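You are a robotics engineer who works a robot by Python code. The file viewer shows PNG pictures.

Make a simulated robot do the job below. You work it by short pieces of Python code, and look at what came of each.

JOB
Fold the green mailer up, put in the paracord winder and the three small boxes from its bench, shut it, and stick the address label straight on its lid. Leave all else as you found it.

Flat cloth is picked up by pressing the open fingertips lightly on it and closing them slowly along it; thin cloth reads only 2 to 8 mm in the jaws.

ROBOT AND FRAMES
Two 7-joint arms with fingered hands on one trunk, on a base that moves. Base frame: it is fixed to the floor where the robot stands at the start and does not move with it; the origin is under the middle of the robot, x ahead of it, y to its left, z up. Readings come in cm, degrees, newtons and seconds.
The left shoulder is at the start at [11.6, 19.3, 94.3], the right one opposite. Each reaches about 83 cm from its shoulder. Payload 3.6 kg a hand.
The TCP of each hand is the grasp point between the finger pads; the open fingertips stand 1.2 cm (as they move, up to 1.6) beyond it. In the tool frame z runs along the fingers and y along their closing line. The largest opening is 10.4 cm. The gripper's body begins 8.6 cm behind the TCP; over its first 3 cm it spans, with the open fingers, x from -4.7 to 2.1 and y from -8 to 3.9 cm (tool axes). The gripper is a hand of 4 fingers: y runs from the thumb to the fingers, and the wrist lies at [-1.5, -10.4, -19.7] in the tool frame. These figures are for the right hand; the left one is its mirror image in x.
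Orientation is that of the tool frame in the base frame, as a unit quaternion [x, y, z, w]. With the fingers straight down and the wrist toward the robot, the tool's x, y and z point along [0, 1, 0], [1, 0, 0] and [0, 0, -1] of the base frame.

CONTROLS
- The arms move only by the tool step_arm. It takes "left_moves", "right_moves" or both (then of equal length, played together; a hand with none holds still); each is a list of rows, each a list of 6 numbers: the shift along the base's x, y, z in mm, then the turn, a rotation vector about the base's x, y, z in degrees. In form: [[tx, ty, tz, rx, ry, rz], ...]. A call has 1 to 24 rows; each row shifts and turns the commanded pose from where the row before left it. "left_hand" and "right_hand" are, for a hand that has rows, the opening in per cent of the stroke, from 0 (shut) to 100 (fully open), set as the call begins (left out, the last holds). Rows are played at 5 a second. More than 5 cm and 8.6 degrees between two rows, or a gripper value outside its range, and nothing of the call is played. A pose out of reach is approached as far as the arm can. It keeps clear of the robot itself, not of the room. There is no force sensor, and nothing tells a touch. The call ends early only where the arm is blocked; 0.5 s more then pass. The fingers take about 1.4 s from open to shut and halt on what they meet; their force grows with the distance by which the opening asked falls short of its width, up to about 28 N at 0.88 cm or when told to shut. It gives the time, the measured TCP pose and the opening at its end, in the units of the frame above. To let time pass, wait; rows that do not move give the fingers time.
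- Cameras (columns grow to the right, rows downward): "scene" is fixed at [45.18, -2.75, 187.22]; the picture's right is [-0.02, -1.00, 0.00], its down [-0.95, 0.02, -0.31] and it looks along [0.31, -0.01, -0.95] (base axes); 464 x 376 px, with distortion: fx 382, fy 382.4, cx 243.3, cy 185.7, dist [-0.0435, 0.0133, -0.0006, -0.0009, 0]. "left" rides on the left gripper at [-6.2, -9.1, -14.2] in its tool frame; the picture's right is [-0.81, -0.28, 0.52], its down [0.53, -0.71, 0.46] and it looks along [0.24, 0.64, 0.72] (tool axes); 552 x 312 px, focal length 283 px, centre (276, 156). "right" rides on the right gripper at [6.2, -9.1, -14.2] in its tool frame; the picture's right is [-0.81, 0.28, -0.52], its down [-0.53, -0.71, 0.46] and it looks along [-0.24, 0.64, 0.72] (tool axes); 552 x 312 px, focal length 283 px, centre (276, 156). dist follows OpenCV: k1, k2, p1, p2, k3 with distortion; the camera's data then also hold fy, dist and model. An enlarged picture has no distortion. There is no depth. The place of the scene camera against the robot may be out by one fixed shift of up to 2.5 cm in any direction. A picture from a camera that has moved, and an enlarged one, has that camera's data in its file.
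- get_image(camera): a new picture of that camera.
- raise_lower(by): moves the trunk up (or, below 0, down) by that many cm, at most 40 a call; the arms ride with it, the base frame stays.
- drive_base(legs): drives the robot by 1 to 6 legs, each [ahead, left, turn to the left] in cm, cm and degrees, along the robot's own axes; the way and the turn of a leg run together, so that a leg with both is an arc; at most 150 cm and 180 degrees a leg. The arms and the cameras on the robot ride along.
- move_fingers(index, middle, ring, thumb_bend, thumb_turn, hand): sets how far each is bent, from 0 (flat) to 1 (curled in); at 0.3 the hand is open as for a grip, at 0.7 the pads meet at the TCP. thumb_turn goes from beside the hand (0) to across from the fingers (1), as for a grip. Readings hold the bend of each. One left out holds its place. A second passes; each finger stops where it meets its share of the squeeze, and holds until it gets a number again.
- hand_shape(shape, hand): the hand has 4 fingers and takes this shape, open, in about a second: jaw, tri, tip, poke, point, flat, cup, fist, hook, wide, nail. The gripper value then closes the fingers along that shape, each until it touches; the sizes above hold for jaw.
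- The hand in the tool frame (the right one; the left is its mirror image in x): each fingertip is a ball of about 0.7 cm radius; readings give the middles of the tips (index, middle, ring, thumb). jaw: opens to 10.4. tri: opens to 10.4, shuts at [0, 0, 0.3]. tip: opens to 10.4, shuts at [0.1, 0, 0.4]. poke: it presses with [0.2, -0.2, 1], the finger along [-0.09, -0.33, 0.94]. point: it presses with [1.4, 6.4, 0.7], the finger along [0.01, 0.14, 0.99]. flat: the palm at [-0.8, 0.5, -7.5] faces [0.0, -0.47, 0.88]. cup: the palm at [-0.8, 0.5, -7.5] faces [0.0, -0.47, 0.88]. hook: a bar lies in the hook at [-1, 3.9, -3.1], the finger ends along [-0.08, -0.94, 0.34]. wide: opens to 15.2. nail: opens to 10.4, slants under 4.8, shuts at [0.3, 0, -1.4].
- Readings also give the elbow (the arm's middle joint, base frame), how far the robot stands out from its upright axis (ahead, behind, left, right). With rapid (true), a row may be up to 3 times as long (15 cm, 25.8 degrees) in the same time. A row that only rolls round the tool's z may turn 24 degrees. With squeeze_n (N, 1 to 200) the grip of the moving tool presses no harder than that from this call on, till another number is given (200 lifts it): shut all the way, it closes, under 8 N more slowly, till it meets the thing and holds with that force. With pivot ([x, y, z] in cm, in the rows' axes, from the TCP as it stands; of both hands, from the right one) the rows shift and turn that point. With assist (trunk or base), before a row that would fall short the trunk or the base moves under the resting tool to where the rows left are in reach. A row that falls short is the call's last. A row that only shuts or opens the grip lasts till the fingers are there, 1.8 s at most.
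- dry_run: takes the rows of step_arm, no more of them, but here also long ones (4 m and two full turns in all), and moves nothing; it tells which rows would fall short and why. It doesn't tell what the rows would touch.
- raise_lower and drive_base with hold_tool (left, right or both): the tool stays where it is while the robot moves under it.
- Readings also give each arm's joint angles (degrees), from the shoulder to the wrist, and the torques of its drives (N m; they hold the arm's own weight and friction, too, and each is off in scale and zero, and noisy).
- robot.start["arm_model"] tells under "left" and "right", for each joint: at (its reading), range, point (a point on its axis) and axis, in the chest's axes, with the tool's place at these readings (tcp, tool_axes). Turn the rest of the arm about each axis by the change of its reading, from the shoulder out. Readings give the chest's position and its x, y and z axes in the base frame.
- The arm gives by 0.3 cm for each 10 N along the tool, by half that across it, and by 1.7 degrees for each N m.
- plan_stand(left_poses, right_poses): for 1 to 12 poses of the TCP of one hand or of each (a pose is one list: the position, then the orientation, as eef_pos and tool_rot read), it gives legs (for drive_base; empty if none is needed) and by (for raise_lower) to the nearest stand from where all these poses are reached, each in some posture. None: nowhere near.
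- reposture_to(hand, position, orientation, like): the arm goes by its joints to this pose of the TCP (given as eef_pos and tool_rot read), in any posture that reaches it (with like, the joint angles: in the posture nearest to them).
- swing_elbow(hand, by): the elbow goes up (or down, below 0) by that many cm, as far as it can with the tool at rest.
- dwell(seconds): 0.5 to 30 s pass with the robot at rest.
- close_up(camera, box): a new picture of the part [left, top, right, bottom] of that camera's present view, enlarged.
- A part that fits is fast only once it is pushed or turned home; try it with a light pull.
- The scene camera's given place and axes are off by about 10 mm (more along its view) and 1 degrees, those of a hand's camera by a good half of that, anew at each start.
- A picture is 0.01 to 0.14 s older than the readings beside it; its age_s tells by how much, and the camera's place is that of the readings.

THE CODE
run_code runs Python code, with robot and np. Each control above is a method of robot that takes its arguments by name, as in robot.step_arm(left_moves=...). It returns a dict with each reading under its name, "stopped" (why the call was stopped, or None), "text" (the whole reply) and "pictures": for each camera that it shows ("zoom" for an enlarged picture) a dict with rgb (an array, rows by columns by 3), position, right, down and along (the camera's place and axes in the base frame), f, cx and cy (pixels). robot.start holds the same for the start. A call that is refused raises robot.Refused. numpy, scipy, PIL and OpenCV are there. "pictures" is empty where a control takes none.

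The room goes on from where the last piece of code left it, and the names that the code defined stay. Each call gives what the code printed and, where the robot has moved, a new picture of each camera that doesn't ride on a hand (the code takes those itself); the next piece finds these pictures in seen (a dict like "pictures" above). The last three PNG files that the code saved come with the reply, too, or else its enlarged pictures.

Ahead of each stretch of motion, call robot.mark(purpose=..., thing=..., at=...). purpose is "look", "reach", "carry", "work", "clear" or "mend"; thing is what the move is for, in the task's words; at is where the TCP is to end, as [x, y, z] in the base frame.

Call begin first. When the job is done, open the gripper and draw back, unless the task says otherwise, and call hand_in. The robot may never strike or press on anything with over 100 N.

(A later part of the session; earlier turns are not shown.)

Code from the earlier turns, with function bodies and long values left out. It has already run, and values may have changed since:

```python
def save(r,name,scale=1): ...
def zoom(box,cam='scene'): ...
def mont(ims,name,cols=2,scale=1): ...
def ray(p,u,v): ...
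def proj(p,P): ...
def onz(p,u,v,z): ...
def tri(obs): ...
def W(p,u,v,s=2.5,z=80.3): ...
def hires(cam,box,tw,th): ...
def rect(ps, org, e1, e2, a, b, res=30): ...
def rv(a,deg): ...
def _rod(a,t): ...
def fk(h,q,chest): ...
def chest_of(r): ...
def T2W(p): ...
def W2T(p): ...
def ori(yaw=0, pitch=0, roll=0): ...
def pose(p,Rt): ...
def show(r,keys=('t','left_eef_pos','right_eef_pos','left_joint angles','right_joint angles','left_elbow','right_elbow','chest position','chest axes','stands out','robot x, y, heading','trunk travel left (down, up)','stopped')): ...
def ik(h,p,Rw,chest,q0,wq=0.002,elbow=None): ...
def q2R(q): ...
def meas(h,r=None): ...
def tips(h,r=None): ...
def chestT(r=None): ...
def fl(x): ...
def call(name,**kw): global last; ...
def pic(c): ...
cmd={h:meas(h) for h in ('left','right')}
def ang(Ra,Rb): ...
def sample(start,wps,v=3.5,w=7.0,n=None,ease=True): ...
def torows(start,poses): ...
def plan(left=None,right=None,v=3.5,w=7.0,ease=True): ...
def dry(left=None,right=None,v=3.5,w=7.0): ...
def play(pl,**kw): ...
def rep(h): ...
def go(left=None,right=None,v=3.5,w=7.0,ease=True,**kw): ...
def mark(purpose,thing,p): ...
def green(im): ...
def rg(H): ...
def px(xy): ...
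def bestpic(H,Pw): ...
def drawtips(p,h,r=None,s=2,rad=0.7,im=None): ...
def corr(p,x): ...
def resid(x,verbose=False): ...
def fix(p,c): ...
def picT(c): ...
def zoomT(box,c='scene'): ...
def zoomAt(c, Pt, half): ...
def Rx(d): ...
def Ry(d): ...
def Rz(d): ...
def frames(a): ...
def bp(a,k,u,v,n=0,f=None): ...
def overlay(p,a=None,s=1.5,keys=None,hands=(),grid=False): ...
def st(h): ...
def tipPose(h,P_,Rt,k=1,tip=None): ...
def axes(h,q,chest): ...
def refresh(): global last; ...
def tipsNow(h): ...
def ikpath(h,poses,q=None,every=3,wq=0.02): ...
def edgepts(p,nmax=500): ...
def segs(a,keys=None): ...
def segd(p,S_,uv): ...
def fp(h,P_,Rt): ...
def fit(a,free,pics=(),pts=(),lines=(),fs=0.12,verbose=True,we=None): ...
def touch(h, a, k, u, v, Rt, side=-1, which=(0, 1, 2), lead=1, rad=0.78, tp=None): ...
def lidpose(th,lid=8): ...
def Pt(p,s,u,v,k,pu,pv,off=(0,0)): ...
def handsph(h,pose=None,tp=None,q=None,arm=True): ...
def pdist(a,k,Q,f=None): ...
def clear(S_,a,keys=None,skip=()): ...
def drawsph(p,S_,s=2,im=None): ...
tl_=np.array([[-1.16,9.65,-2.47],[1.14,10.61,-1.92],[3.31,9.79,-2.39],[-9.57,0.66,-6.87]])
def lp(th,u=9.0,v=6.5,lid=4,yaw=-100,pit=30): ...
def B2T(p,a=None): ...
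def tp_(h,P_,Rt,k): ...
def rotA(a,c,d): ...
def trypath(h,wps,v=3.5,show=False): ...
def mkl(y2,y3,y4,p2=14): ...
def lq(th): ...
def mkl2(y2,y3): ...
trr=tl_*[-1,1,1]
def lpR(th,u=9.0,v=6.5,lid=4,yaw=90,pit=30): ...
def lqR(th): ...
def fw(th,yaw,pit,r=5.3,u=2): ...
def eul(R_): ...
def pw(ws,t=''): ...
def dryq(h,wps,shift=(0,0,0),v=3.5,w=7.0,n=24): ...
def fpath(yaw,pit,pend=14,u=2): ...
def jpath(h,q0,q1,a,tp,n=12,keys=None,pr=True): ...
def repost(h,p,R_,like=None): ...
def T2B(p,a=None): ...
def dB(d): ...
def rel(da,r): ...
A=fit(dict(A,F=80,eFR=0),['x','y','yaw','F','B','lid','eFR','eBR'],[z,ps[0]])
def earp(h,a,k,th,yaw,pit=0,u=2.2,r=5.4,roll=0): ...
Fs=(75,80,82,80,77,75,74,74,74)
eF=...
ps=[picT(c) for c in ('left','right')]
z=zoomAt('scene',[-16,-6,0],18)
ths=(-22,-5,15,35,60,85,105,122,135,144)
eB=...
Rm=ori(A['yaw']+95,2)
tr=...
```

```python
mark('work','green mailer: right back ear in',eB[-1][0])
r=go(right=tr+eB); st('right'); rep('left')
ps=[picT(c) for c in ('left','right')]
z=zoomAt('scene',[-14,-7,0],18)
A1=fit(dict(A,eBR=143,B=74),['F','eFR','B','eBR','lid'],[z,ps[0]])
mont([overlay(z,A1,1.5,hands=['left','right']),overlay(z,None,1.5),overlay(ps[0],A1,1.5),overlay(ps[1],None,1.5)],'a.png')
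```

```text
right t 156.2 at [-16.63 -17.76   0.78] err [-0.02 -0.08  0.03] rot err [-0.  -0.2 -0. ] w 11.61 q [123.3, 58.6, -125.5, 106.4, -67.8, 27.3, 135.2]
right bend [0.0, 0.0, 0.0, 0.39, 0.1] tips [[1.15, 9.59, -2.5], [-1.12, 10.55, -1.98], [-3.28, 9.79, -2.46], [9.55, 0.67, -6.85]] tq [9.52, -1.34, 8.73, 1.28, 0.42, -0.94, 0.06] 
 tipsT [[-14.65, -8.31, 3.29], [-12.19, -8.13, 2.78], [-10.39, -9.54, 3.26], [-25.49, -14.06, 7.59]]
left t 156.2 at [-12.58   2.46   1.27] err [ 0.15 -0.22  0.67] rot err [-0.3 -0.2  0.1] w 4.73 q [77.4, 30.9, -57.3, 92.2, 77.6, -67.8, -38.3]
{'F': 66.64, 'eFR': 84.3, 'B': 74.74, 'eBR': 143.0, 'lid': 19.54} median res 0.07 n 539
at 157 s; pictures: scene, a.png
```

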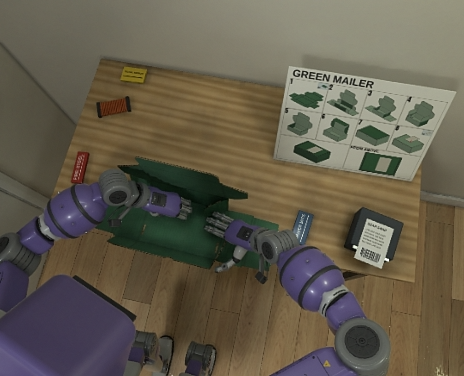

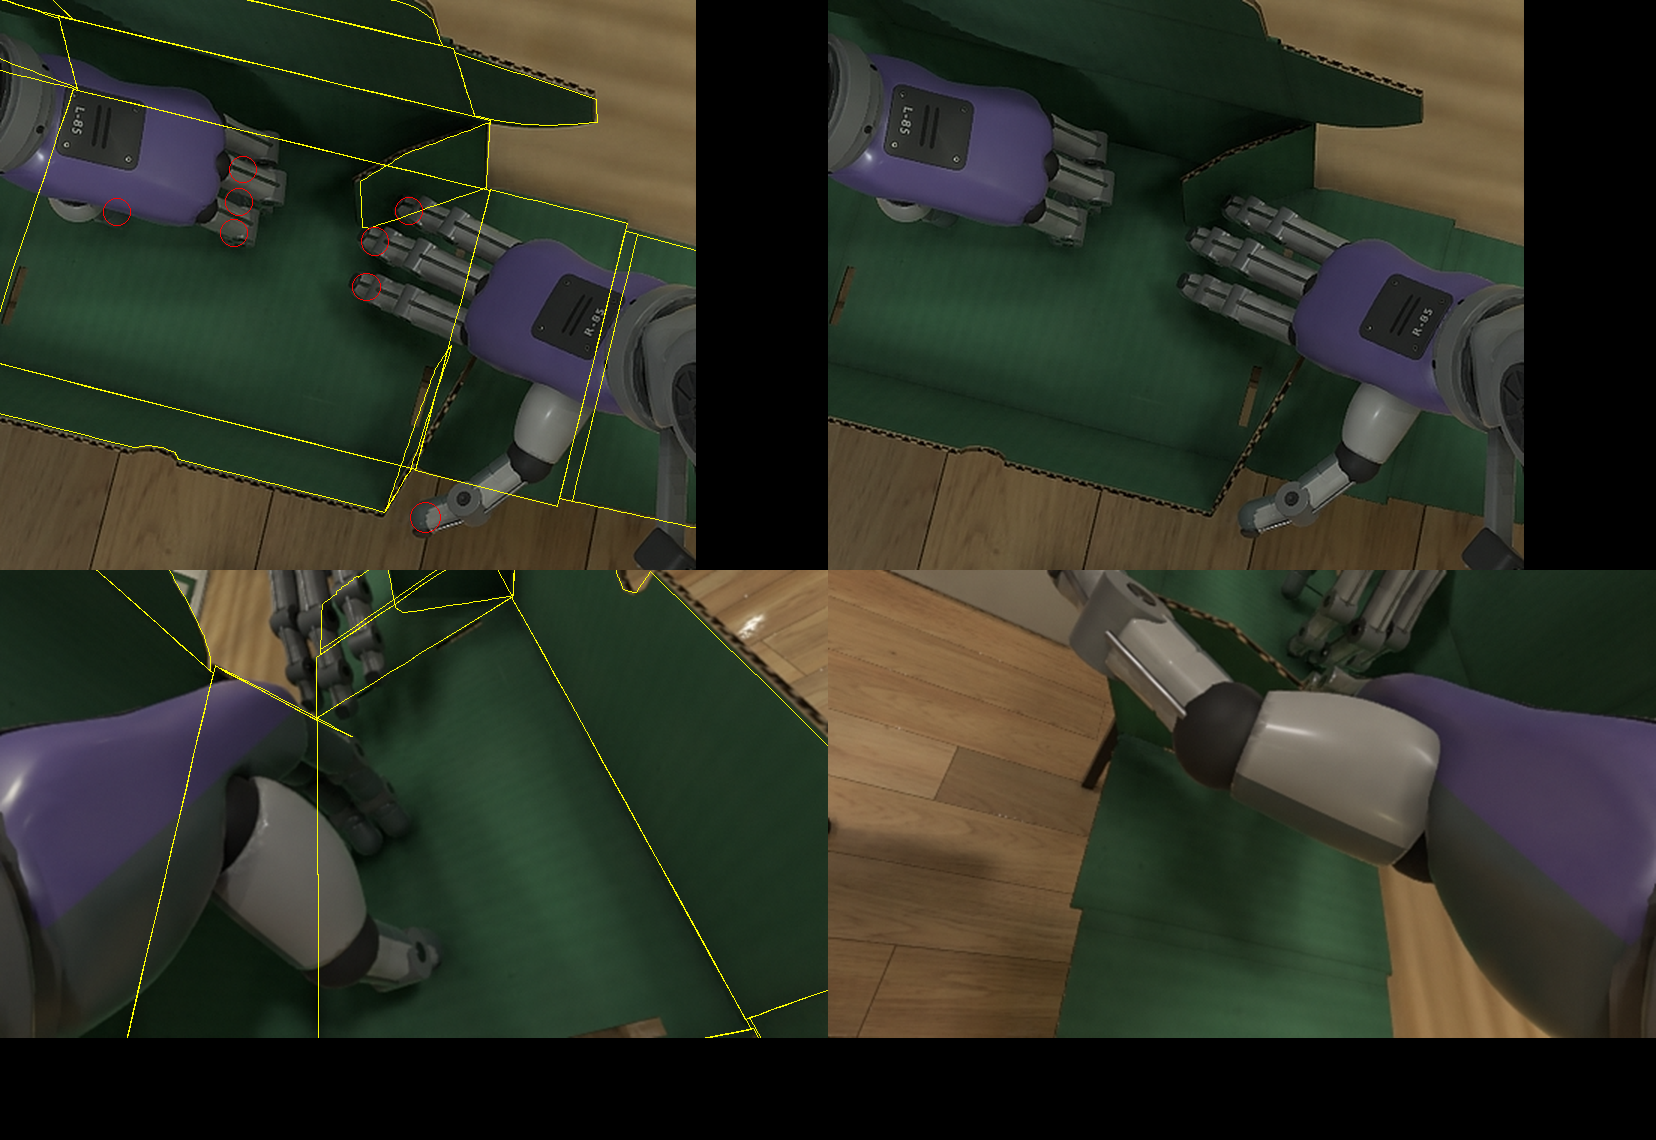

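```python
A.update(F=67,eFR=74,B=75,eBR=143)
JL100=np.array([[-0.6,5.9,0.3],[1.1,5.9,0.4],[2.8,6,0],[0,-6,0.2]])
def tilt(R_,tp,i=0,j=2):
    d=R_@(tp[j]-tp[i]); ax=np.cross(d,[0,0,1.]); ax/=np.linalg.norm(ax)
    return rv(ax,-np.degrees(np.arcsin(d[2]/np.linalg.norm(d))))@R_
RL=tilt(ori(A['yaw']-25,-20),JL100); print((JL100@RL.T).round(2))
def lpos(P): return B2T(P)-RL@JL100[1]
l0,Rl0=cmd['left']
lw=[(l0+[-1.2,0,3.6],Rl0),(B2T([-1.0,4.5,7.0]),ori(A['yaw']-55,-12)),(lpos([-1.9,2.5,5.2]),RL),(lpos([-1.5,2.5,2.6]),RL,1.6),(lpos([-0.6,2.5,1.2]),RL,1.2),(lpos([-0.6,2.5,0.0]),RL,0.5)]
for p,R_ in sample(cmd['left'],lw,3.0): print(T2B(p+R_@JL100[1]).round(1),T2B(p+R_@JL100[3]).round(1),clear(handsph('left',(p,R_),JL100,arm=False),dict(A,B=78))[:3])
print(dryq('left',lw)); Q=trypath('left',lw)
Rm=ori(A['yaw']+78,2); Rd=ori(A['yaw']+82,12)
rw1=[fp('right',B2T([3.0,-10.5,3.2]),Rm)+(1.8,),fp('right',B2T([3.0,-15.5,3.3]),Rm)+(2.5,),fp('right',B2T([1.5,-18.5,3.5]),Rm)]
rw2=[fp('right',B2T([-5.8,-29,2.5]),Rd),fp('right',B2T([-6.3,-29,-1.4]),Rd)+(2,)]
for p,R_ in sample(cmd['right'],rw1+rw2): 
    S_=handsph('right',(p,R_),trr,arm=False); print(T2B(p+R_@trr[1]).round(1),clear(S_,dict(A,eBR=75))[:2],'bench',round(min([max(-18.3-s[0][0],s[0][2]+0.13)-s[1] for s in S_]),1))
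print(dryq('right',rw1+rw2)); Q=trypath('right',rw1+rw2)
```

```text
[[ 4.45 -3.2  -2.27]
 [ 5.21 -1.69 -2.49]
 [ 6.21 -0.27 -2.27]
 [-4.98  2.77  1.88]]
[ 3.3 -1.7  1.6] [0.4 9.9 1.8] [(0.8, 'base', 'f1'), (1.6, 'oL', 'thumb'), (1.9, 'dL', 'wrist')]
[ 2.6 -1.6  3.9] [-0.5  9.9  4.2] [(2.6, 'lid', 'palm'), (2.9, 'dL', 'wrist'), (3.1, 'base', 'f1')]
[ 2.8 -1.2  4.2] [-1.5  9.9  5.1] [(2.6, 'lid', 'palm'), (3.1, 'B', 'f2'), (3.5, 'base', 'f1')]
[ 3.  -0.8  4.6] [-2.4  9.8  6. ] [(2.6, 'lid', 'palm'), (3.1, 'B', 'f2'), (3.8, 'base', 'f1')]
[ 3.1 -0.2  4.9] [-3.4  9.6  7. ] [(2.6, 'lid', 'palm'), (3.1, 'B', 'f2'), (4.0, 'tuck', 'palm')]
[3.2 0.4 5.3] [-4.3  9.4  7.9] [(2.6, 'lid', 'f2'), (3.2, 'B', 'f2'), (4.0, 'tuck', 'palm')]
[2.3 0.8 5.4] [-5.9  8.9  8.3] [(3.3, 'lid', 'f2'), (3.9, 'F', 'thumb'), (4.1, 'B', 'f2')]
[1.3 1.2 5.3] [-7.7  8.3  8.6] [(2.5, 'F', 'thumb'), (3.7, 'eFL', 'thumb'), (4.3, 'lid', 'f2')]
[0.2 1.6 5.3] [-9.4  7.7  9. ] [(1.7, 'F', 'thumb'), (3.7, 'eFL', 'thumb'), (4.5, 'base', 'f1')]
[-0.9  2.1  5.2] [-11.    7.    9.3] [(2.0, 'F', 'thumb'), (4.4, 'eFL', 'thumb'), (4.5, 'base', 'f1')]
[-1.9  2.5  4.9] [-12.2   6.5   9.3] [(2.5, 'F', 'thumb'), (4.1, 'base', 'f1'), (5.2, 'eFL', 'thumb')]
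[-1.6  2.5  3.4] [-12.    6.5   7.8] [(1.3, 'F', 'thumb'), (2.6, 'base', 'f1'), (4.5, 'eFL', 'thumb')]
[-1.2  2.5  2.1] [-11.6   6.5   6.5] [(0.5, 'F', 'thumb'), (1.4, 'base', 'f1'), (4.3, 'eFL', 'thumb')]
[-0.6  2.5  1.2] [-11.    6.5   5.6] [(-0.5, 'F', 'thumb'), (0.4, 'base', 'f1'), (4.2, 'eFL', 'thumb')]
[-0.6  2.5  0.7] [-11.    6.5   5.1] [(-0.4, 'F', 'thumb'), (-0.0, 'base', 'f1'), (4.2, 'eFL', 'thumb')]
[-0.6  2.5  0.2] [-11.    6.5   4.6] [(-0.7, 'F', 'thumb'), (-0.5, 'base', 'f1'), (4.2, 'eFL', 'thumb')]
[-0.6  2.5  0. ] [-11.    6.5   4.4] [(-0.8, 'F', 'thumb'), (-0.7, 'base', 'f1'), (4.2, 'eFL', 'thumb')]
every row is in reach
left n 17 maxerr 0.0 at 2 maxstep [ 1.  1.  1.  5.  5.  4. 10.] min [ 78.  31. -66.  95.  52. -96. -37.] max [ 83.  33. -57. 120.  78. -69.  47.] end [ 80.  32. -66. 114.  52. -88.  44.]
[ 2.9 -7.4  2.8] [(-0.5, 'eBR', 'f2'), (1.5, 'eFR', 'f0')] bench 2.2
[ 3.  -9.1  3.1] [(-0.5, 'eBR', 'f2'), (1.5, 'eFR', 'f0')] bench 2.5
[  3.  -10.8   3.3] [(-0.7, 'eBR', 'f2'), (1.6, 'eFR', 'f0')] bench 2.7
[  3.  -13.3   3.3] [(-0.1, 'eBR', 'f1'), (1.6, 'eFR', 'f0')] bench 2.7
[  2.9 -15.8   3.4] [(2.3, 'eBR', 'f1'), (2.6, 'oR', 'f1')] bench 2.8
[  1.3 -18.8   3.5] [(2.8, 'iR', 'f1'), (2.8, 'oR', 'f1')] bench 2.9
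[ -0.8 -21.7   3.3] [(2.5, 'iR', 'f1'), (3.1, 'sR', 'f1')] bench 2.7
[ -2.8 -24.6   3. ] [(2.2, 'iR', 'f1'), (5.1, 'sR', 'f1')] bench 2.4
[ -4.8 -27.5   2.7] [(2.0, 'iR', 'f1'), (7.6, 'sR', 'f1')] bench 2.1
[ -5.9 -28.9   1.6] [(1.9, 'iR', 'f1'), (8.8, 'sR', 'f1')] bench 1.3
[ -6.1 -28.9  -0.4] [(1.5, 'iR', 'f1'), (8.6, 'sR', 'f1')] bench 1.2
[ -6.3 -28.9  -1.3] [(1.9, 'iR', 'f1'), (8.7, 'sR', 'f1')] bench 1.4
every row is in reach
right n 12 maxerr 0.0 at 1 maxstep [ 4.  5.  4.  5.  7.  5. 11.] min [  94.   60. -123.   76.  -65.   29.   57.] max [ 121.   82. -110.  105.  -22.   60.  131.] end [  94.   78. -110.   76.  -22.   59.   57.]
at 157 s; pictures: scene
```

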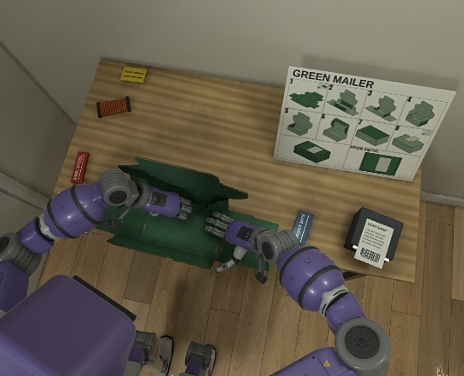

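```python
lw=[(l0+[-1.2,0,3.6],Rl0),(B2T([-1.0,4.5,7.0]),ori(A['yaw']-55,-12)),(lpos([-2.0,2.5,5.2]),RL),(lpos([-1.7,2.5,2.6]),RL,1.6),(lpos([-1.1,2.5,1.2]),RL,1.2),(lpos([-1.1,2.5,0.0]),RL,0.5)]
mark('reach','green mailer: right side flap; hold base and front wall',rw2[-1][0])
p1=sample(cmd['right'],rw1); n=len(p1)
pl={'right':p1,'left':[cmd['left']]*(n-2)+[(l0+[-0.1,0,1.0],Rl0),(l0+[-0.6,0,2.6],Rl0)]}
r=play(pl)
r=go(left=lw[1:],right=rw2,left_hand=100); st('left')
ps=[picT(c) for c in ('left','right')]
z=zoomAt('scene',[-14,-7,0],24)
A1=fit(dict(A,eBR=75,B=82,F=72),['x','y','yaw','F','eFR','B','eBR','lid'],[z,ps[0]])
mont([overlay(z,A1,1.5,hands=['left','right']),overlay(z,None,1.5),overlay(ps[0],A1,1.5),overlay(ps[1],A1,1.5)],'a.png')
```

```text
right t 159.2 at [-17.96 -29.82   1.28] err [-0.14 -0.19  0.01] rot err [-0.1 -0.2 -0. ] w 11.6 q [115.0, 73.7, -113.7, 96.3, -50.9, 45.3, 101.8]
left t 159.2 at [-13.33   2.64   3.39] err [ 0.   -0.04  0.19] rot err [-0.1  0.1  0. ] w 4.78 q [78.6, 31.9, -56.5, 95.7, 78.1, -70.1, -35.2]
left t 163.4 at [-20.82   2.96   3.24] err [ 0.08 -0.03  0.75] rot err [-0.3 -1.   0.1] w 9.56 q [76.3, 30.4, -61.3, 116.3, 49.0, -92.4, 42.8]
right t 163.4 at [-25.42 -39.42  -5.35] err [-0.11  0.04  0.06] rot err [ 0.1  0.1 -0.1] w 11.6 q [95.4, 78.4, -110.8, 76.0, -21.9, 59.3, 57.2]
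left bend [0.31, 0.31, 0.3, 0.34, 0.97] tips [[-0.54, 5.92, 0.33], [1.17, 5.81, 0.48], [2.8, 5.92, 0.03], [-0.1, -6.11, 0.14]] tq [5.34, 1.76, 1.89, -0.81, -0.6, 0.45, -0.11] 
 tipsT [[-16.29, -0.2, 1.02], [-15.64, 1.38, 0.8], [-14.65, 2.73, 1.08], [-25.96, 5.69, 5.12]]
{'x': -14.2, 'y': -1.14, 'yaw': -4.11, 'F': 66.42, 'eFR': 74.69, 'B': 74.15, 'eBR': 75.0, 'lid': 15.84} median res 0.03 n 587
at 166 s; pictures: scene, a.png
```

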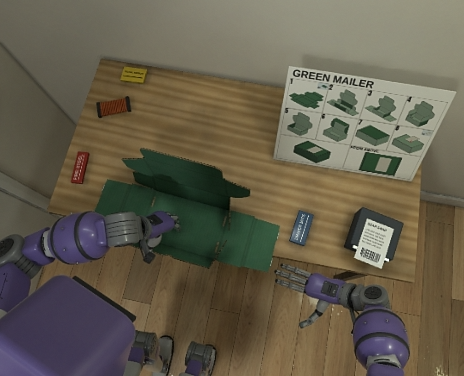

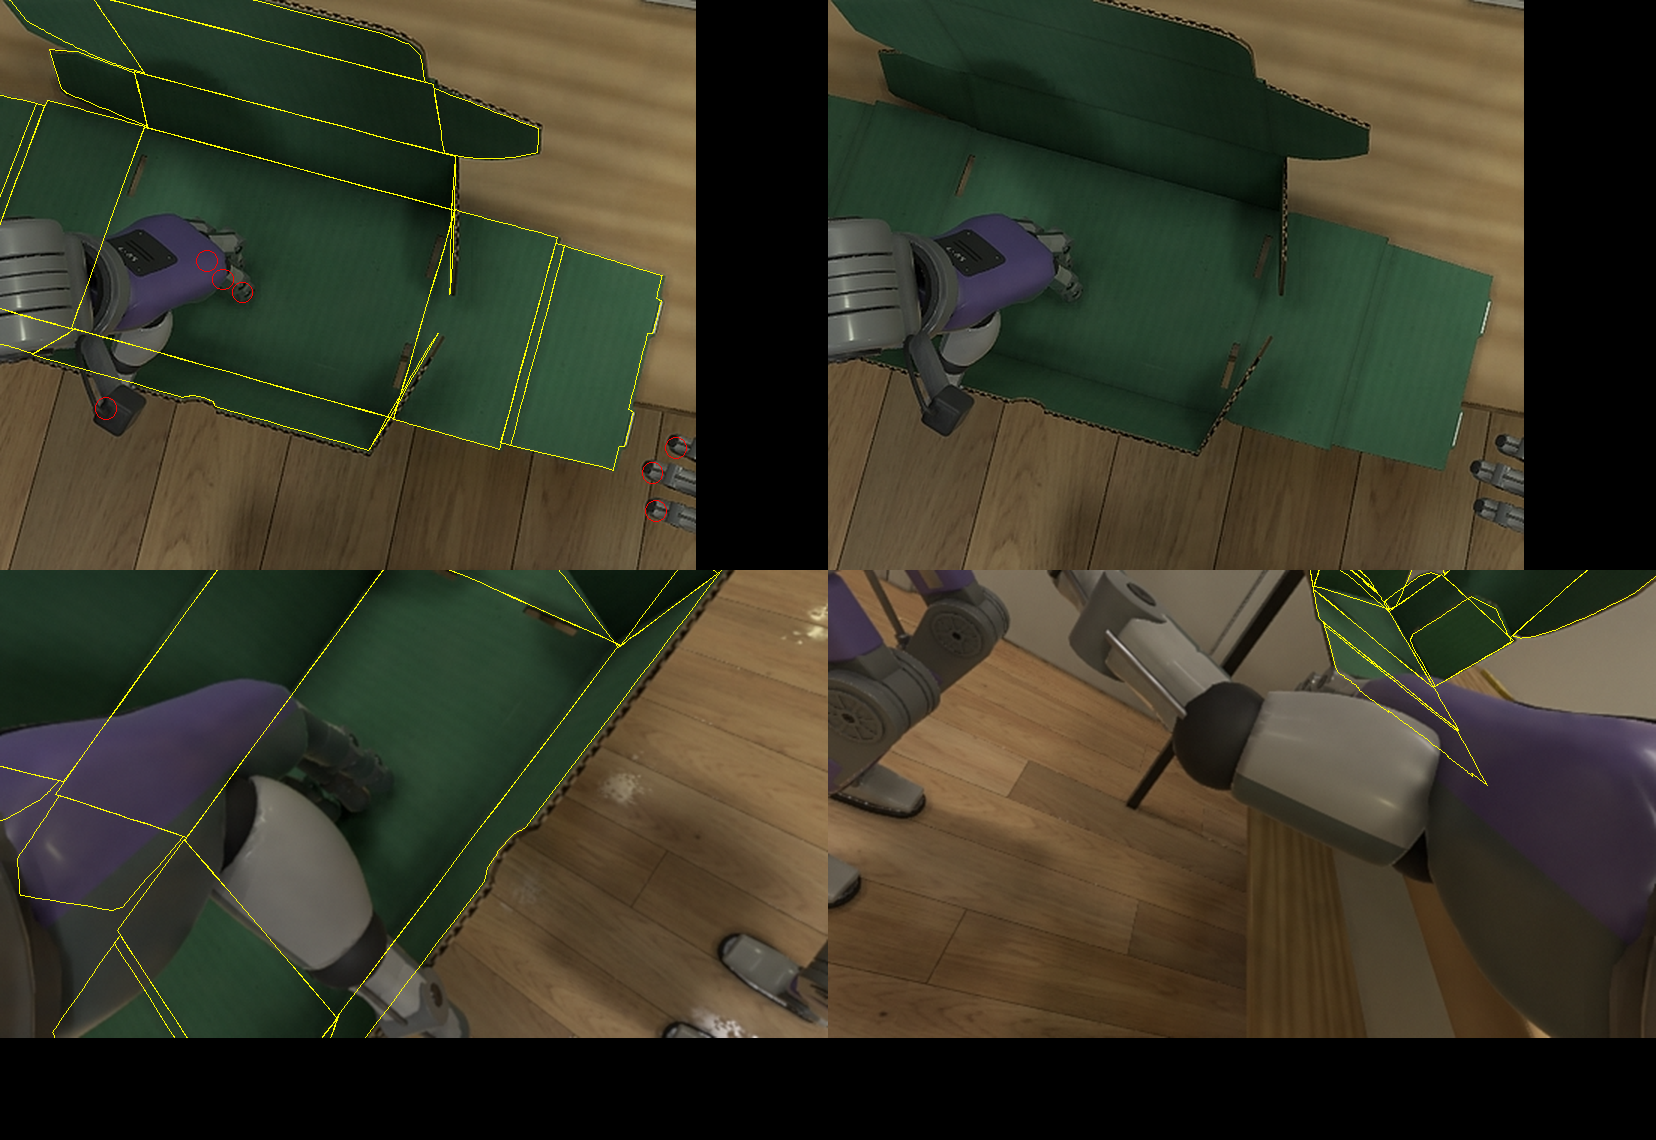

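```python
A=dict(A1)
def pol(r,ang_,X,sg=-1): 
    t=np.radians(ang_); return B2T([X,sg*(11.52+r*np.cos(t)),r*np.sin(t)])
lift=[(13.8,-5.5,-6.1,82,12,1.8),(12.7,0,-6.1,82,12,1.5),(12.2,10,-5.8,83,13,1.8),(12,25,-4.8,85,15,2.2),(12,45,-3.0,87,19,2.2),(12,62,-1.5,89,23,2.2),(12,78,-0.8,90,26,2.0)]
wps=[fp('right',pol(r_,a_,X),ori(A['yaw']+yw,pt))+(v,) for r_,a_,X,yw,pt,v in lift]
for (r_,a_,X,yw,pt,v),w in zip(lift,wps):
    S_=handsph('right',w[:2],trr,arm=False); print(a_,clear(S_,dict(A,oR=max(a_+4,0)))[:2],'bench',round(min([max(-18.3-s[0][0],s[0][2]+0.13)-s[1] for s in S_]),1))
t=dryq('right',wps); print(t)
if t.startswith('every'):
    mark('work','green mailer: right side wall up',wps[-1][0])
    r=go(right=wps); st('right'); rep('left')
    ps=[picT(c) for c in ('left','right')]
    z=zoomAt('scene',[-14,-9,4],20)
    A1=fit(dict(A,oR=76,s1R=5,s2R=5,eFR=80,eBR=85),['x','y','yaw','F','eFR','B','eBR','lid','oR','s2R'],[z,ps[0]])
    mont([overlay(z,A1,1.5,hands=['left','right']),overlay(z,None,1.5),overlay(ps[0],A1,1.5),overlay(ps[1],A1,1.5)],'a.png')
```

```text
-5.5 [(-0.2, 'iR', 'f1'), (5.0, 'sR', 'f1')] bench 1.1
0 [(-0.7, 'iR', 'f2'), (3.9, 'sR', 'f1')] bench 1.0
10 [(-0.8, 'iR', 'f1'), (3.4, 'sR', 'f1')] bench 1.9
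25 [(-0.1, 'iR', 'f1'), (3.2, 'sR', 'f1')] bench 4.6
45 [(0.0, 'iR', 'f1'), (3.3, 'sR', 'f1')] bench 8.0
62 [(0.1, 'iR', 'f1'), (3.3, 'sR', 'f1')] bench 10.1
78 [(0.1, 'iR', 'f1'), (3.3, 'sR', 'f1')] bench 11.0
every row is in reach
right t 171.6 at [-17.75 -23.62   5.35] err [-0.01 -0.01 -0.1 ] rot err [-0.2 -0.2  0.1] w 11.6 q [107.9, 69.9, -107.8, 88.4, -19.3, 57.6, 72.3]
right bend [0.0, 0.03, 0.0, 0.39, 0.1] tips [[1.15, 9.59, -2.5], [-0.99, 10.19, -1.46], [-3.25, 9.75, -2.38], [9.55, 0.67, -6.85]] tq [8.14, 2.51, 8.67, 1.49, 1.0, 0.22, 0.09] 
 tipsT [[-18.39, -16.01, 11.77], [-16.18, -15.18, 11.11], [-13.98, -16.13, 11.75], [-27.47, -25.32, 11.77]]
left t 171.6 at [-20.73   2.99   3.33] err [0.18 0.   0.84] rot err [-0.3 -1.8  0.3] w 9.08 q [76.3, 30.7, -61.2, 117.1, 48.4, -92.2, 43.1]
{'x': -14.38, 'y': -1.16, 'yaw': -4.09, 'F': 69.46, 'eFR': 79.39, 'B': 70.26, 'eBR': 85.0, 'lid': 19.9, 'oR': 79.44, 's2R': 2.05} median res 0.019 n 600
at 174 s; pictures: scene, a.png
```

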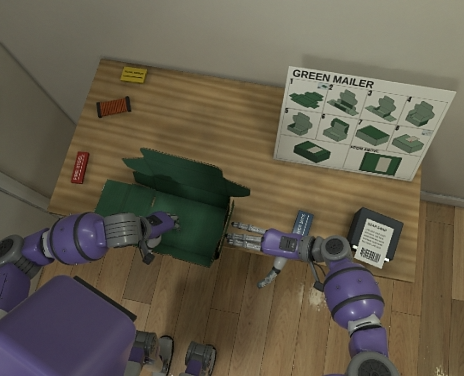

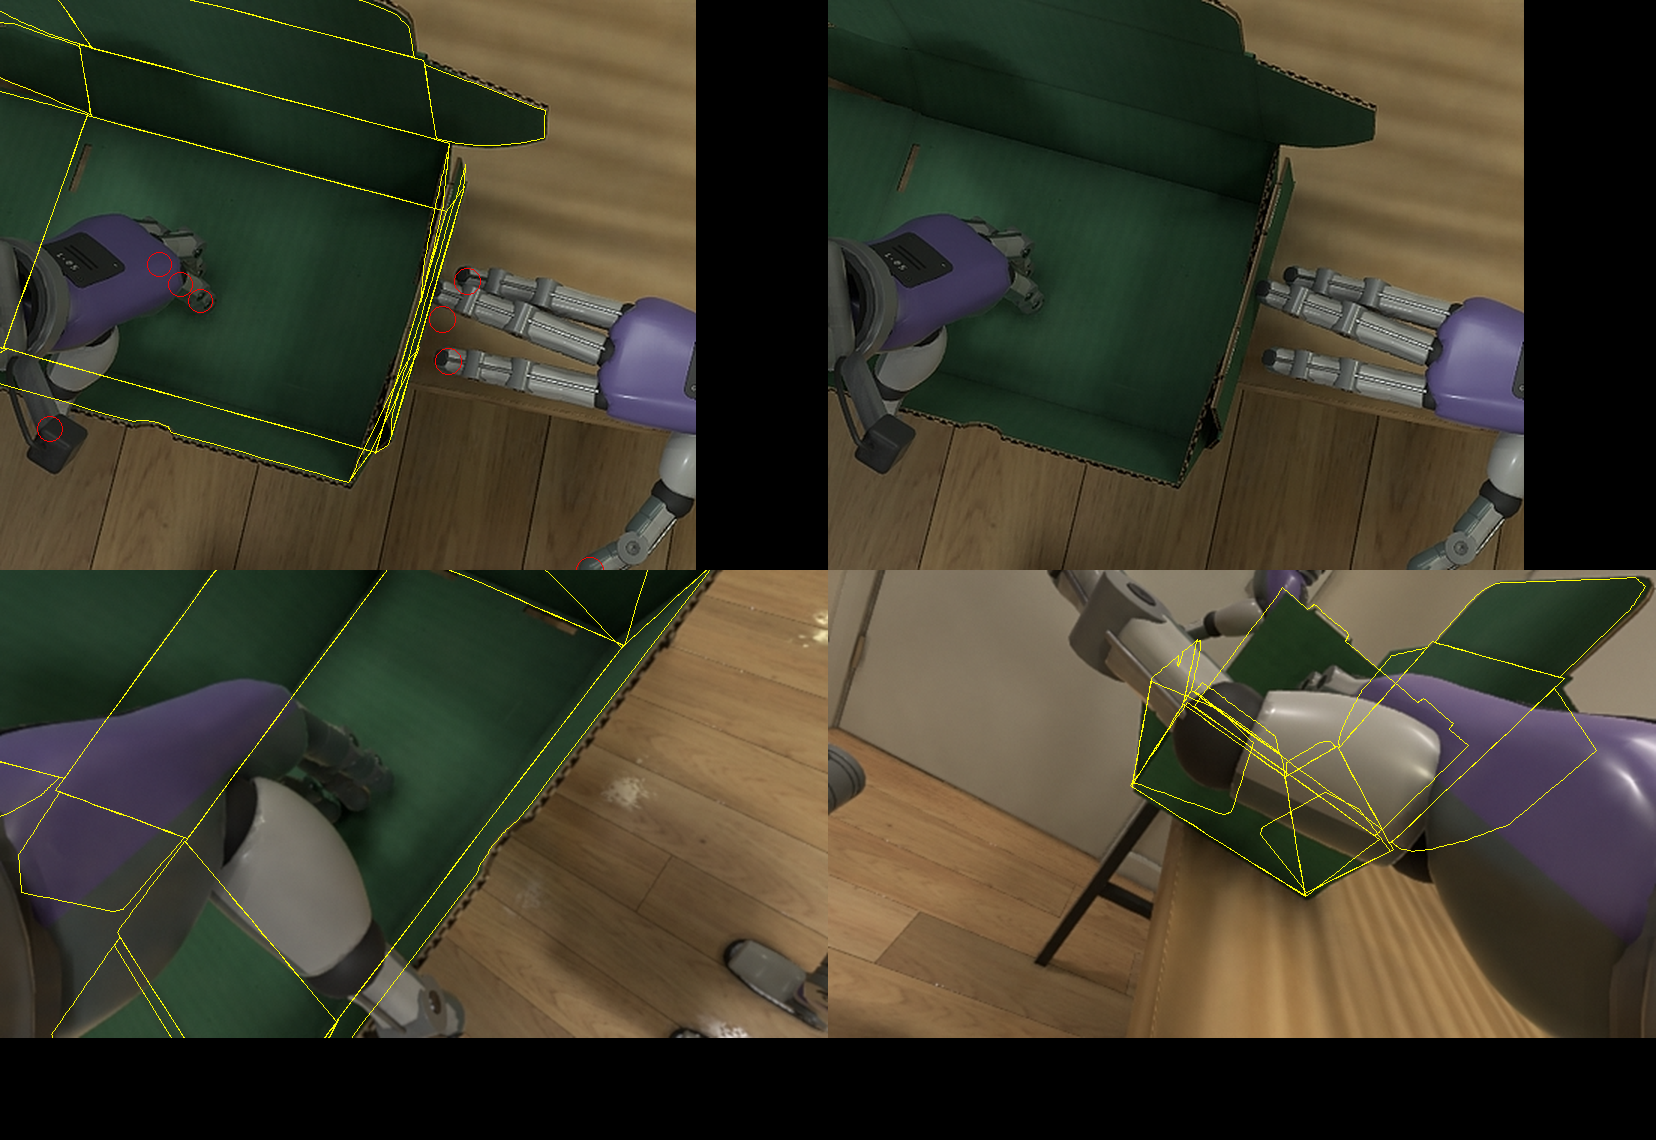

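```python
A=dict(A1); st('left')
mark('work','green mailer: hold front wall upright',cmd['left'][0])
r=call('move_fingers',hand='left',thumb_bend=0.62); st('left'); rep('left')
mark('work','green mailer: roll right inner wall',cmd['right'][0])
r=call('hand_shape',hand='right',shape='jaw'); st('right'); st('left'); print(r['t'])
ps=[picT(c) for c in ('left','right')]
z=zoomAt('scene',[-14,-9,4],20)
A1=fit(dict(A,oR=62,s1R=1,s2R=1,eFR=78,eBR=78,F=86),['x','y','yaw','F','eFR','B','eBR','lid','oR','s2R'],[z,ps[0]])
mont([overlay(z,A1,1.5,hands=['left','right']),overlay(z,None,1.5),overlay(ps[0],A1,1.5),overlay(ps[1],A1,1.5)],'a.png')
```

```text
left bend [0.31, 0.3, 0.3, 0.38, 0.97] tips [[-0.54, 5.92, 0.33], [1.11, 5.96, 0.4], [2.8, 5.92, 0.03], [-0.06, -5.59, 0.13]] tq [5.54, 1.5, 2.43, -0.68, -0.21, 0.5, -0.11] 
 tipsT [[-16.16, -0.15, 1.17], [-15.39, 1.3, 0.99], [-14.52, 2.78, 1.25], [-25.45, 5.5, 4.99]]
left bend [0.31, 0.3, 0.3, 0.5, 1.0] tips [[-0.54, 5.92, 0.33], [1.11, 5.96, 0.4], [2.8, 5.92, 0.03], [0.43, -3.57, 0.25]] tq [5.34, 2.45, 2.65, -0.84, -0.42, 0.55, -0.03] 
 tipsT [[-16.21, -0.18, 1.19], [-15.43, 1.26, 1.0], [-14.57, 2.74, 1.25], [-23.61, 5.03, 4.21]]
left t 175.5 at [-20.77   2.99   3.34] err [ 0.14 -0.    0.85] rot err [-0.5 -1.7  0. ] w 8.07 q [76.2, 30.8, -61.2, 117.3, 48.4, -92.1, 43.0]
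right bend [0.29, 0.28, 0.26, 0.33, 0.9] tips [[0.65, 6.04, 0.13], [-1.01, 6.25, 0.43], [-2.79, 6.55, -0.2], [0.74, -5.78, 0.19]] tq [8.51, 1.78, 8.54, 1.22, 0.83, 0.23, 0.07] 
 tipsT [[-18.0, -18.08, 7.88], [-16.32, -17.88, 7.71], [-14.55, -18.01, 8.41], [-18.82, -28.66, 2.68]]
left bend [0.31, 0.3, 0.3, 0.5, 1.0] tips [[-0.54, 5.92, 0.33], [1.11, 5.96, 0.4], [2.8, 5.92, 0.03], [0.43, -3.57, 0.25]] tq [5.43, 1.75, 2.67, -1.08, -0.36, 0.52, -0.02] 
 tipsT [[-16.2, -0.18, 1.2], [-15.42, 1.27, 1.01], [-14.56, 2.75, 1.26], [-23.6, 5.04, 4.2]]
176.6
{'x': -13.91, 'y': -1.18, 'yaw': -4.06, 'F': 81.13, 'eFR': 70.01, 'B': 74.43, 'eBR': 84.27, 'lid': 15.53, 'oR': 58.27, 's2R': 12.36} median res 0.043 n 600
at 177 s; pictures: scene, a.png
```

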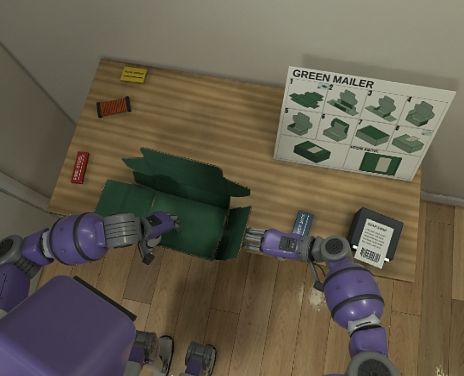

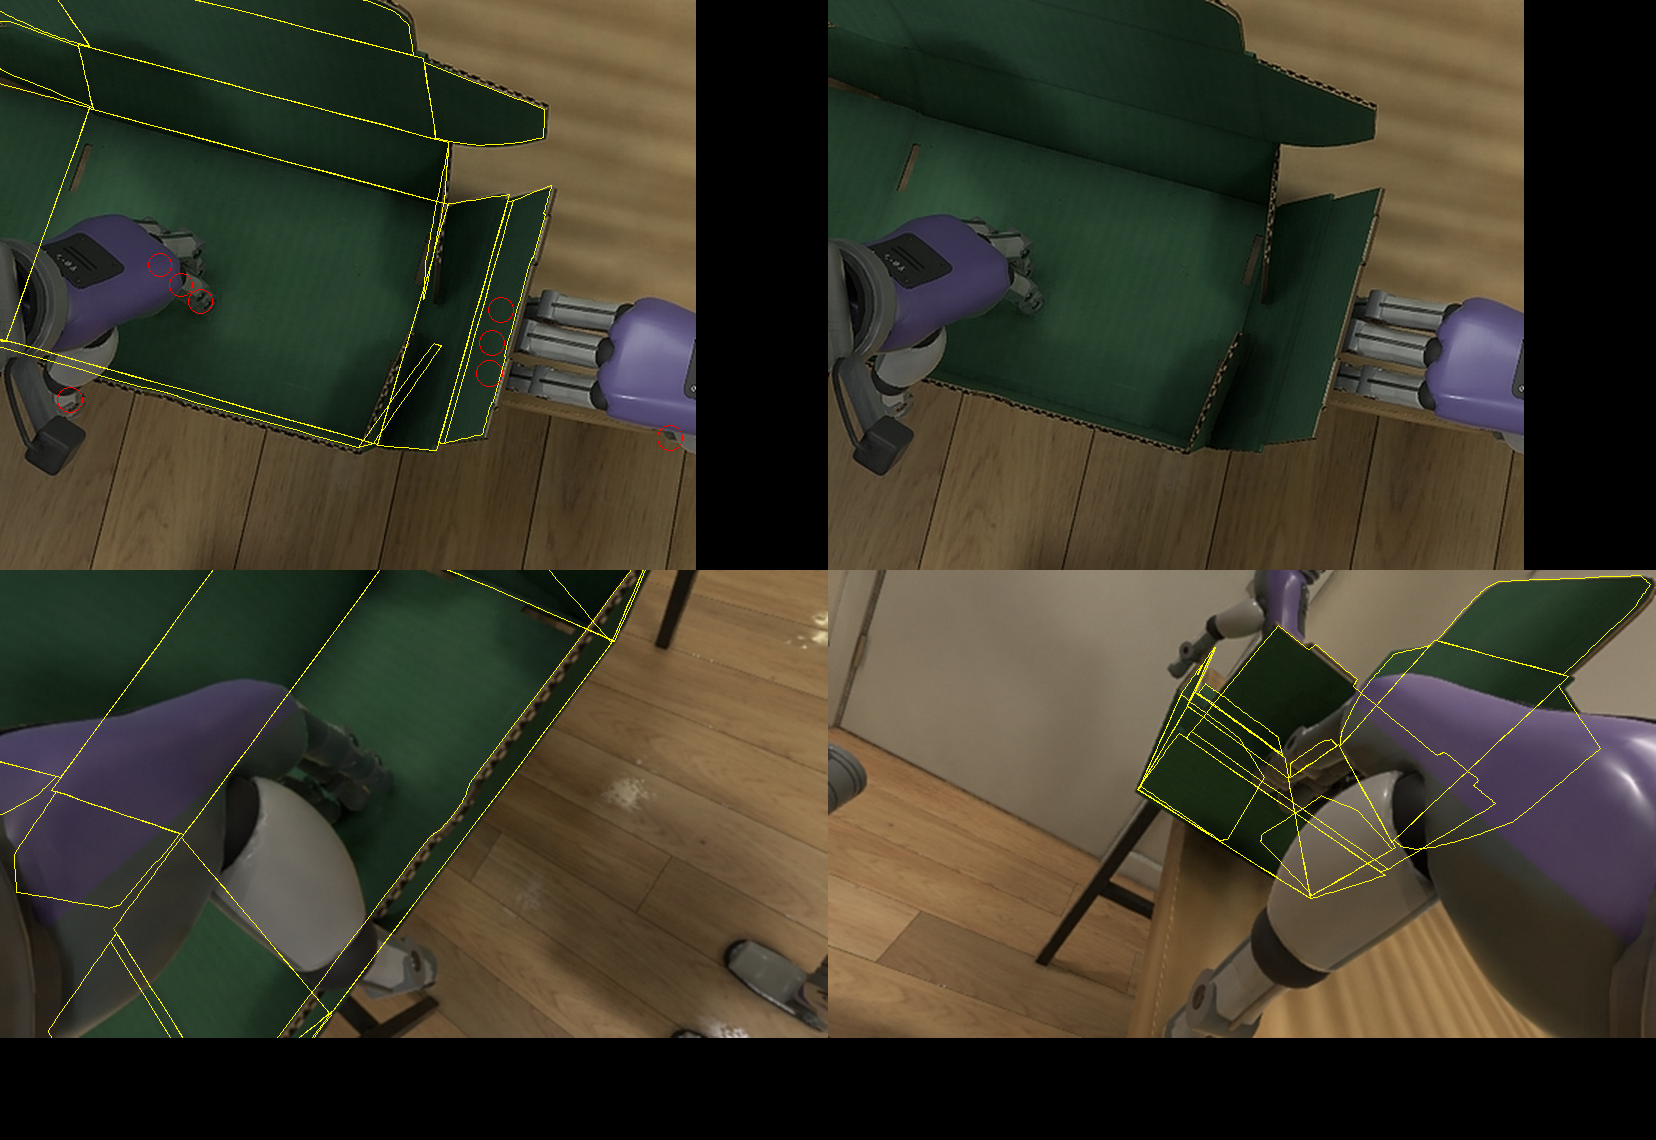

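```python
zr=zoomT([190,0,370,102],'right'); zl=zoomT([180,170,400,294],'left'); z2=zoomAt('scene',B2T([-5,-5,4]),13)
A1=fit(dict(A,x=-14.25,oR=62,s1R=1,s2R=1,eFR=80,eBR=78,F=86,B=74,lid=16),['F','eFR','eBR','oR','s2R'],[z,z2,ps[0],ps[1]])
mont([overlay(zr,A1,1.5,hands=['left'],keys=['F','eFR','iR']),overlay(zr,None,1.5),overlay(zl,A1,1.5,hands=['left']),overlay(z2,A1,1.5,hands=['left'])],'a.png')
```

```text
{'F': 83.67, 'eFR': 85.27, 'eBR': 83.89, 'oR': 64.13, 's2R': 0.32} median res 0.072 n 1010
at 177 s; pictures: a.png
```

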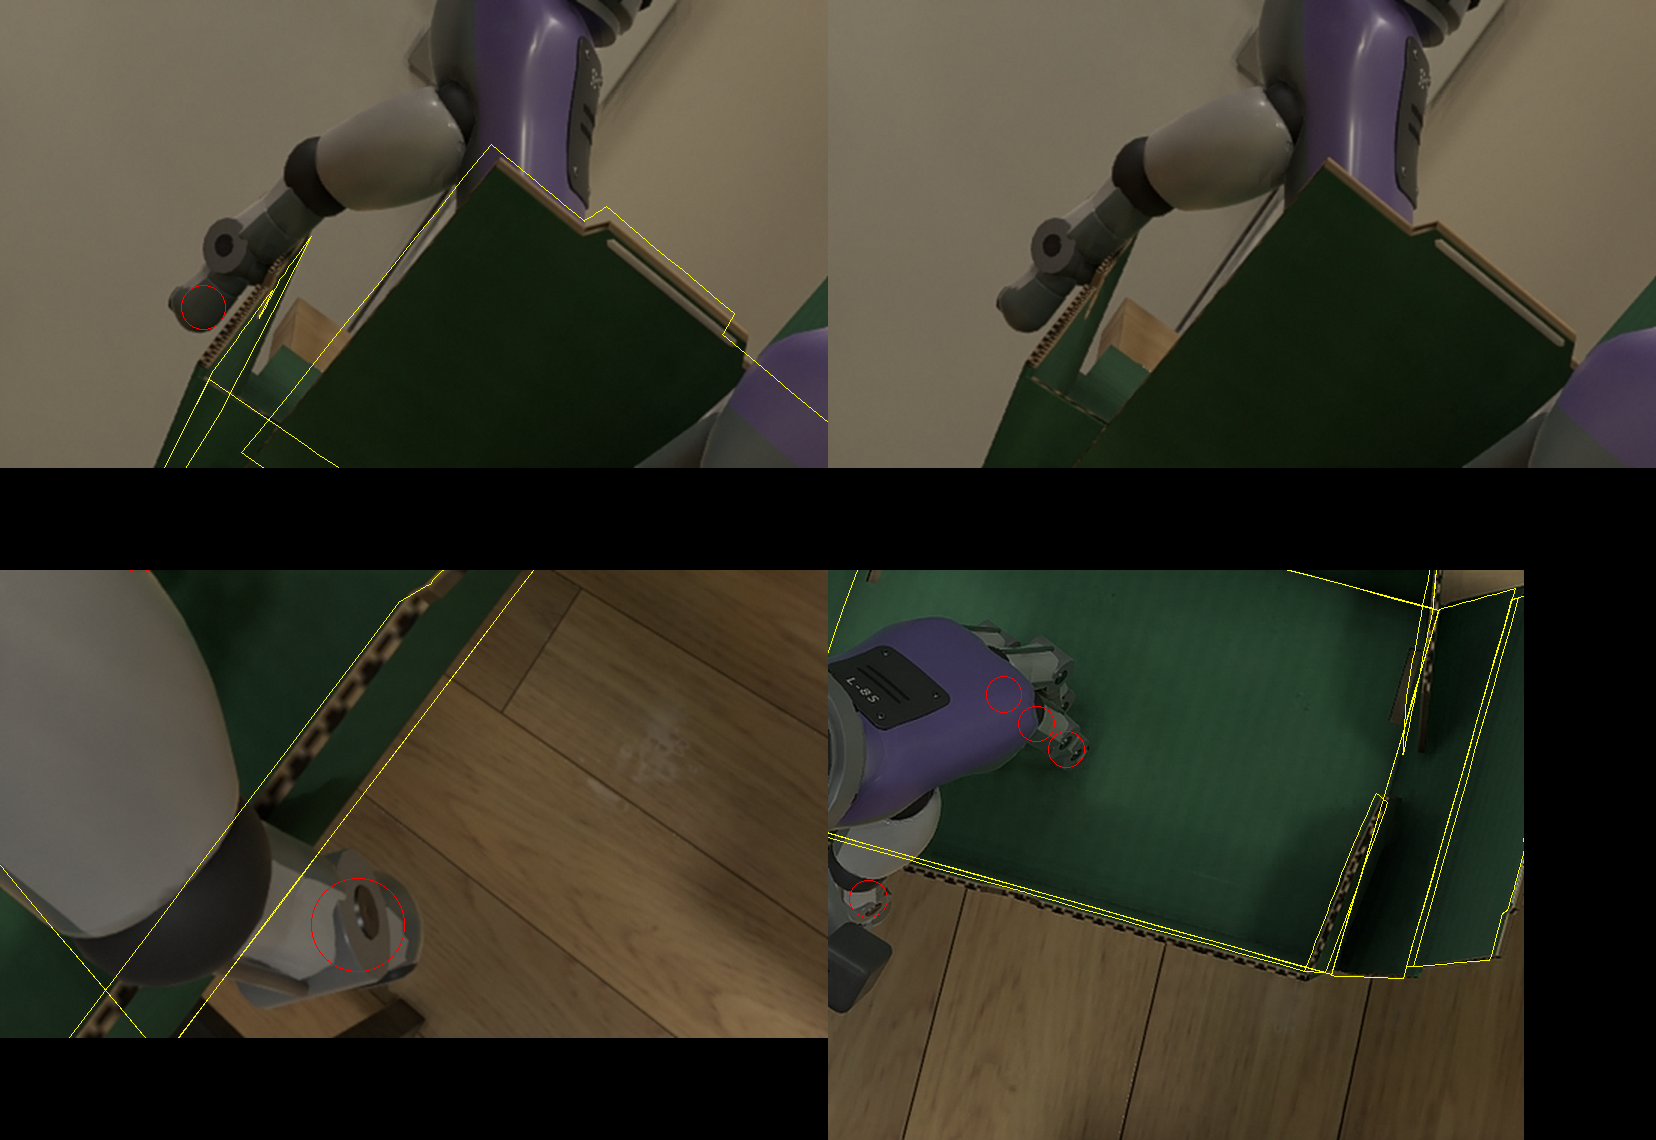

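```python
A=dict(A1)
def jt(h,pct):
    d=(1.5+10.4*pct/100)/2; m=1 if h=='right' else -1
    return np.array([[0.6*m,d,0.4],[-1.1*m,d,0.42],[-2.75*m,d+.08,0.03],[0,-d,0.27]])
def rollp(h,al,pit,pct,X=0.3,rho=4.8,P=(11.15,7.55)):
    sg=-1 if h=='right' else 1; a=np.radians(al)
    Yc=P[0]-rho*np.sin(a)+0.8*np.cos(a); zc=P[1]+rho*np.cos(a)+0.8*np.sin(a)
    R_=ori(A['yaw']-sg*90,pit); return B2T([X,sg*Yc,zc])-R_@jt(h,pct)[1],R_
wps=[rollp('right',-14,32,52,X=-0.3)+(2.0,)]+[rollp('right',al,pt,52)+(1.3,) for al,pt in ((0,32),(20,32),(40,30),(60,28),(76,26),(90,24))]
for w in wps: print(T2B(w[0]+jt('right',52)@w[1].T)[[1,3]].round(1).tolist(),clear(handsph('right',w[:2],jt('right',52),arm=False),A,keys=['F','lid','dR','eFR','eBR'])[:1])
t=dryq('right',wps); print(t)
if t.startswith('every'):
    mark('work','green mailer: roll right inner wall',wps[-1][0])
    r=go(right=wps,right_hand=52); st('right'); rep('left'); st('left')
    ps=[picT(c) for c in ('left','right')]
    z=zoomAt('scene',[-14,-7,4],18)
    A1=fit(dict(A,oR=93,s1R=42,s2R=42,eFR=92,eBR=92),['x','y','yaw','F','B','lid','oR','s2R'],[z,ps[0]])
    mont([overlay(z,A1,1.5,hands=['left','right']),overlay(z,None,1.5),overlay(ps[0],A1,1.5),overlay(ps[1],A1,1.5)],'a.png')
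```

```text
[[-0.3, -13.1, 12.0], [-1.4, -19.0, 8.5]] [(4.6, 'eFR', 'f0')]
[[0.3, -12.0, 12.3], [-0.8, -17.9, 8.8]] [(4.8, 'eBR', 'f2')]
[[0.3, -10.3, 12.3], [-0.8, -16.2, 8.8]] [(4.3, 'eFR', 'thumb')]
[[0.3, -8.7, 11.7], [-0.8, -14.7, 8.4]] [(2.9, 'eFR', 'thumb')]
[[0.3, -7.4, 10.6], [-0.8, -13.6, 7.5]] [(1.5, 'eFR', 'thumb')]
[[0.3, -6.7, 9.5], [-0.8, -13.0, 6.6]] [(0.5, 'eFR', 'thumb')]
[[0.3, -6.3, 8.3], [-0.8, -12.7, 5.7]] [(0.2, 'eFR', 'thumb')]
every row is in reach
right t 179.7 at [-15.68 -10.71   7.56] err [0.05 0.04 0.23] rot err [ 0.4 -0.1 -0. ] w 5.45 q [115.3, 58.0, -111.6, 99.7, -23.0, 38.1, 87.0]
right bend [0.49, 0.49, 0.49, 0.49, 1.0] tips [[0.54, 3.51, 0.44], [-1.17, 3.48, 0.4], [-2.77, 3.51, -0.02], [-0.07, -3.45, 0.27]] tq [8.1, -0.97, 6.25, 1.75, 0.09, -0.17, 0.08] 
 tipsT [[-15.98, -7.3, 8.61], [-14.28, -7.47, 8.63], [-12.69, -7.73, 9.03], [-15.83, -13.74, 5.89]]
left t 179.7 at [-20.78   2.92   3.32] err [ 0.12 -0.07  0.83] rot err [-0.7 -1.9  0. ] w 7.34 q [76.3, 30.9, -61.1, 117.5, 48.4, -92.1, 43.1]
left bend [0.31, 0.3, 0.3, 0.58, 1.0] tips [[-0.54, 5.92, 0.33], [1.1, 6.01, 0.36], [2.8, 5.92, 0.03], [0.27, -2.89, 0.18]] tq [5.56, 1.64, 2.94, -0.95, -0.46, 0.76, -0.01] 
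 tipsT [[-16.22, -0.26, 1.19], [-15.39, 1.15, 1.02], [-14.58, 2.66, 1.25], [-23.11, 4.51, 4.04]]
{'x': -13.99, 'y': -1.4, 'yaw': -3.65, 'F': 82.36, 'B': 76.84, 'lid': 16.03, 'oR': 89.94, 's2R': 42.0} median res 0.039 n 600
at 180 s; pictures: scene, a.png
```

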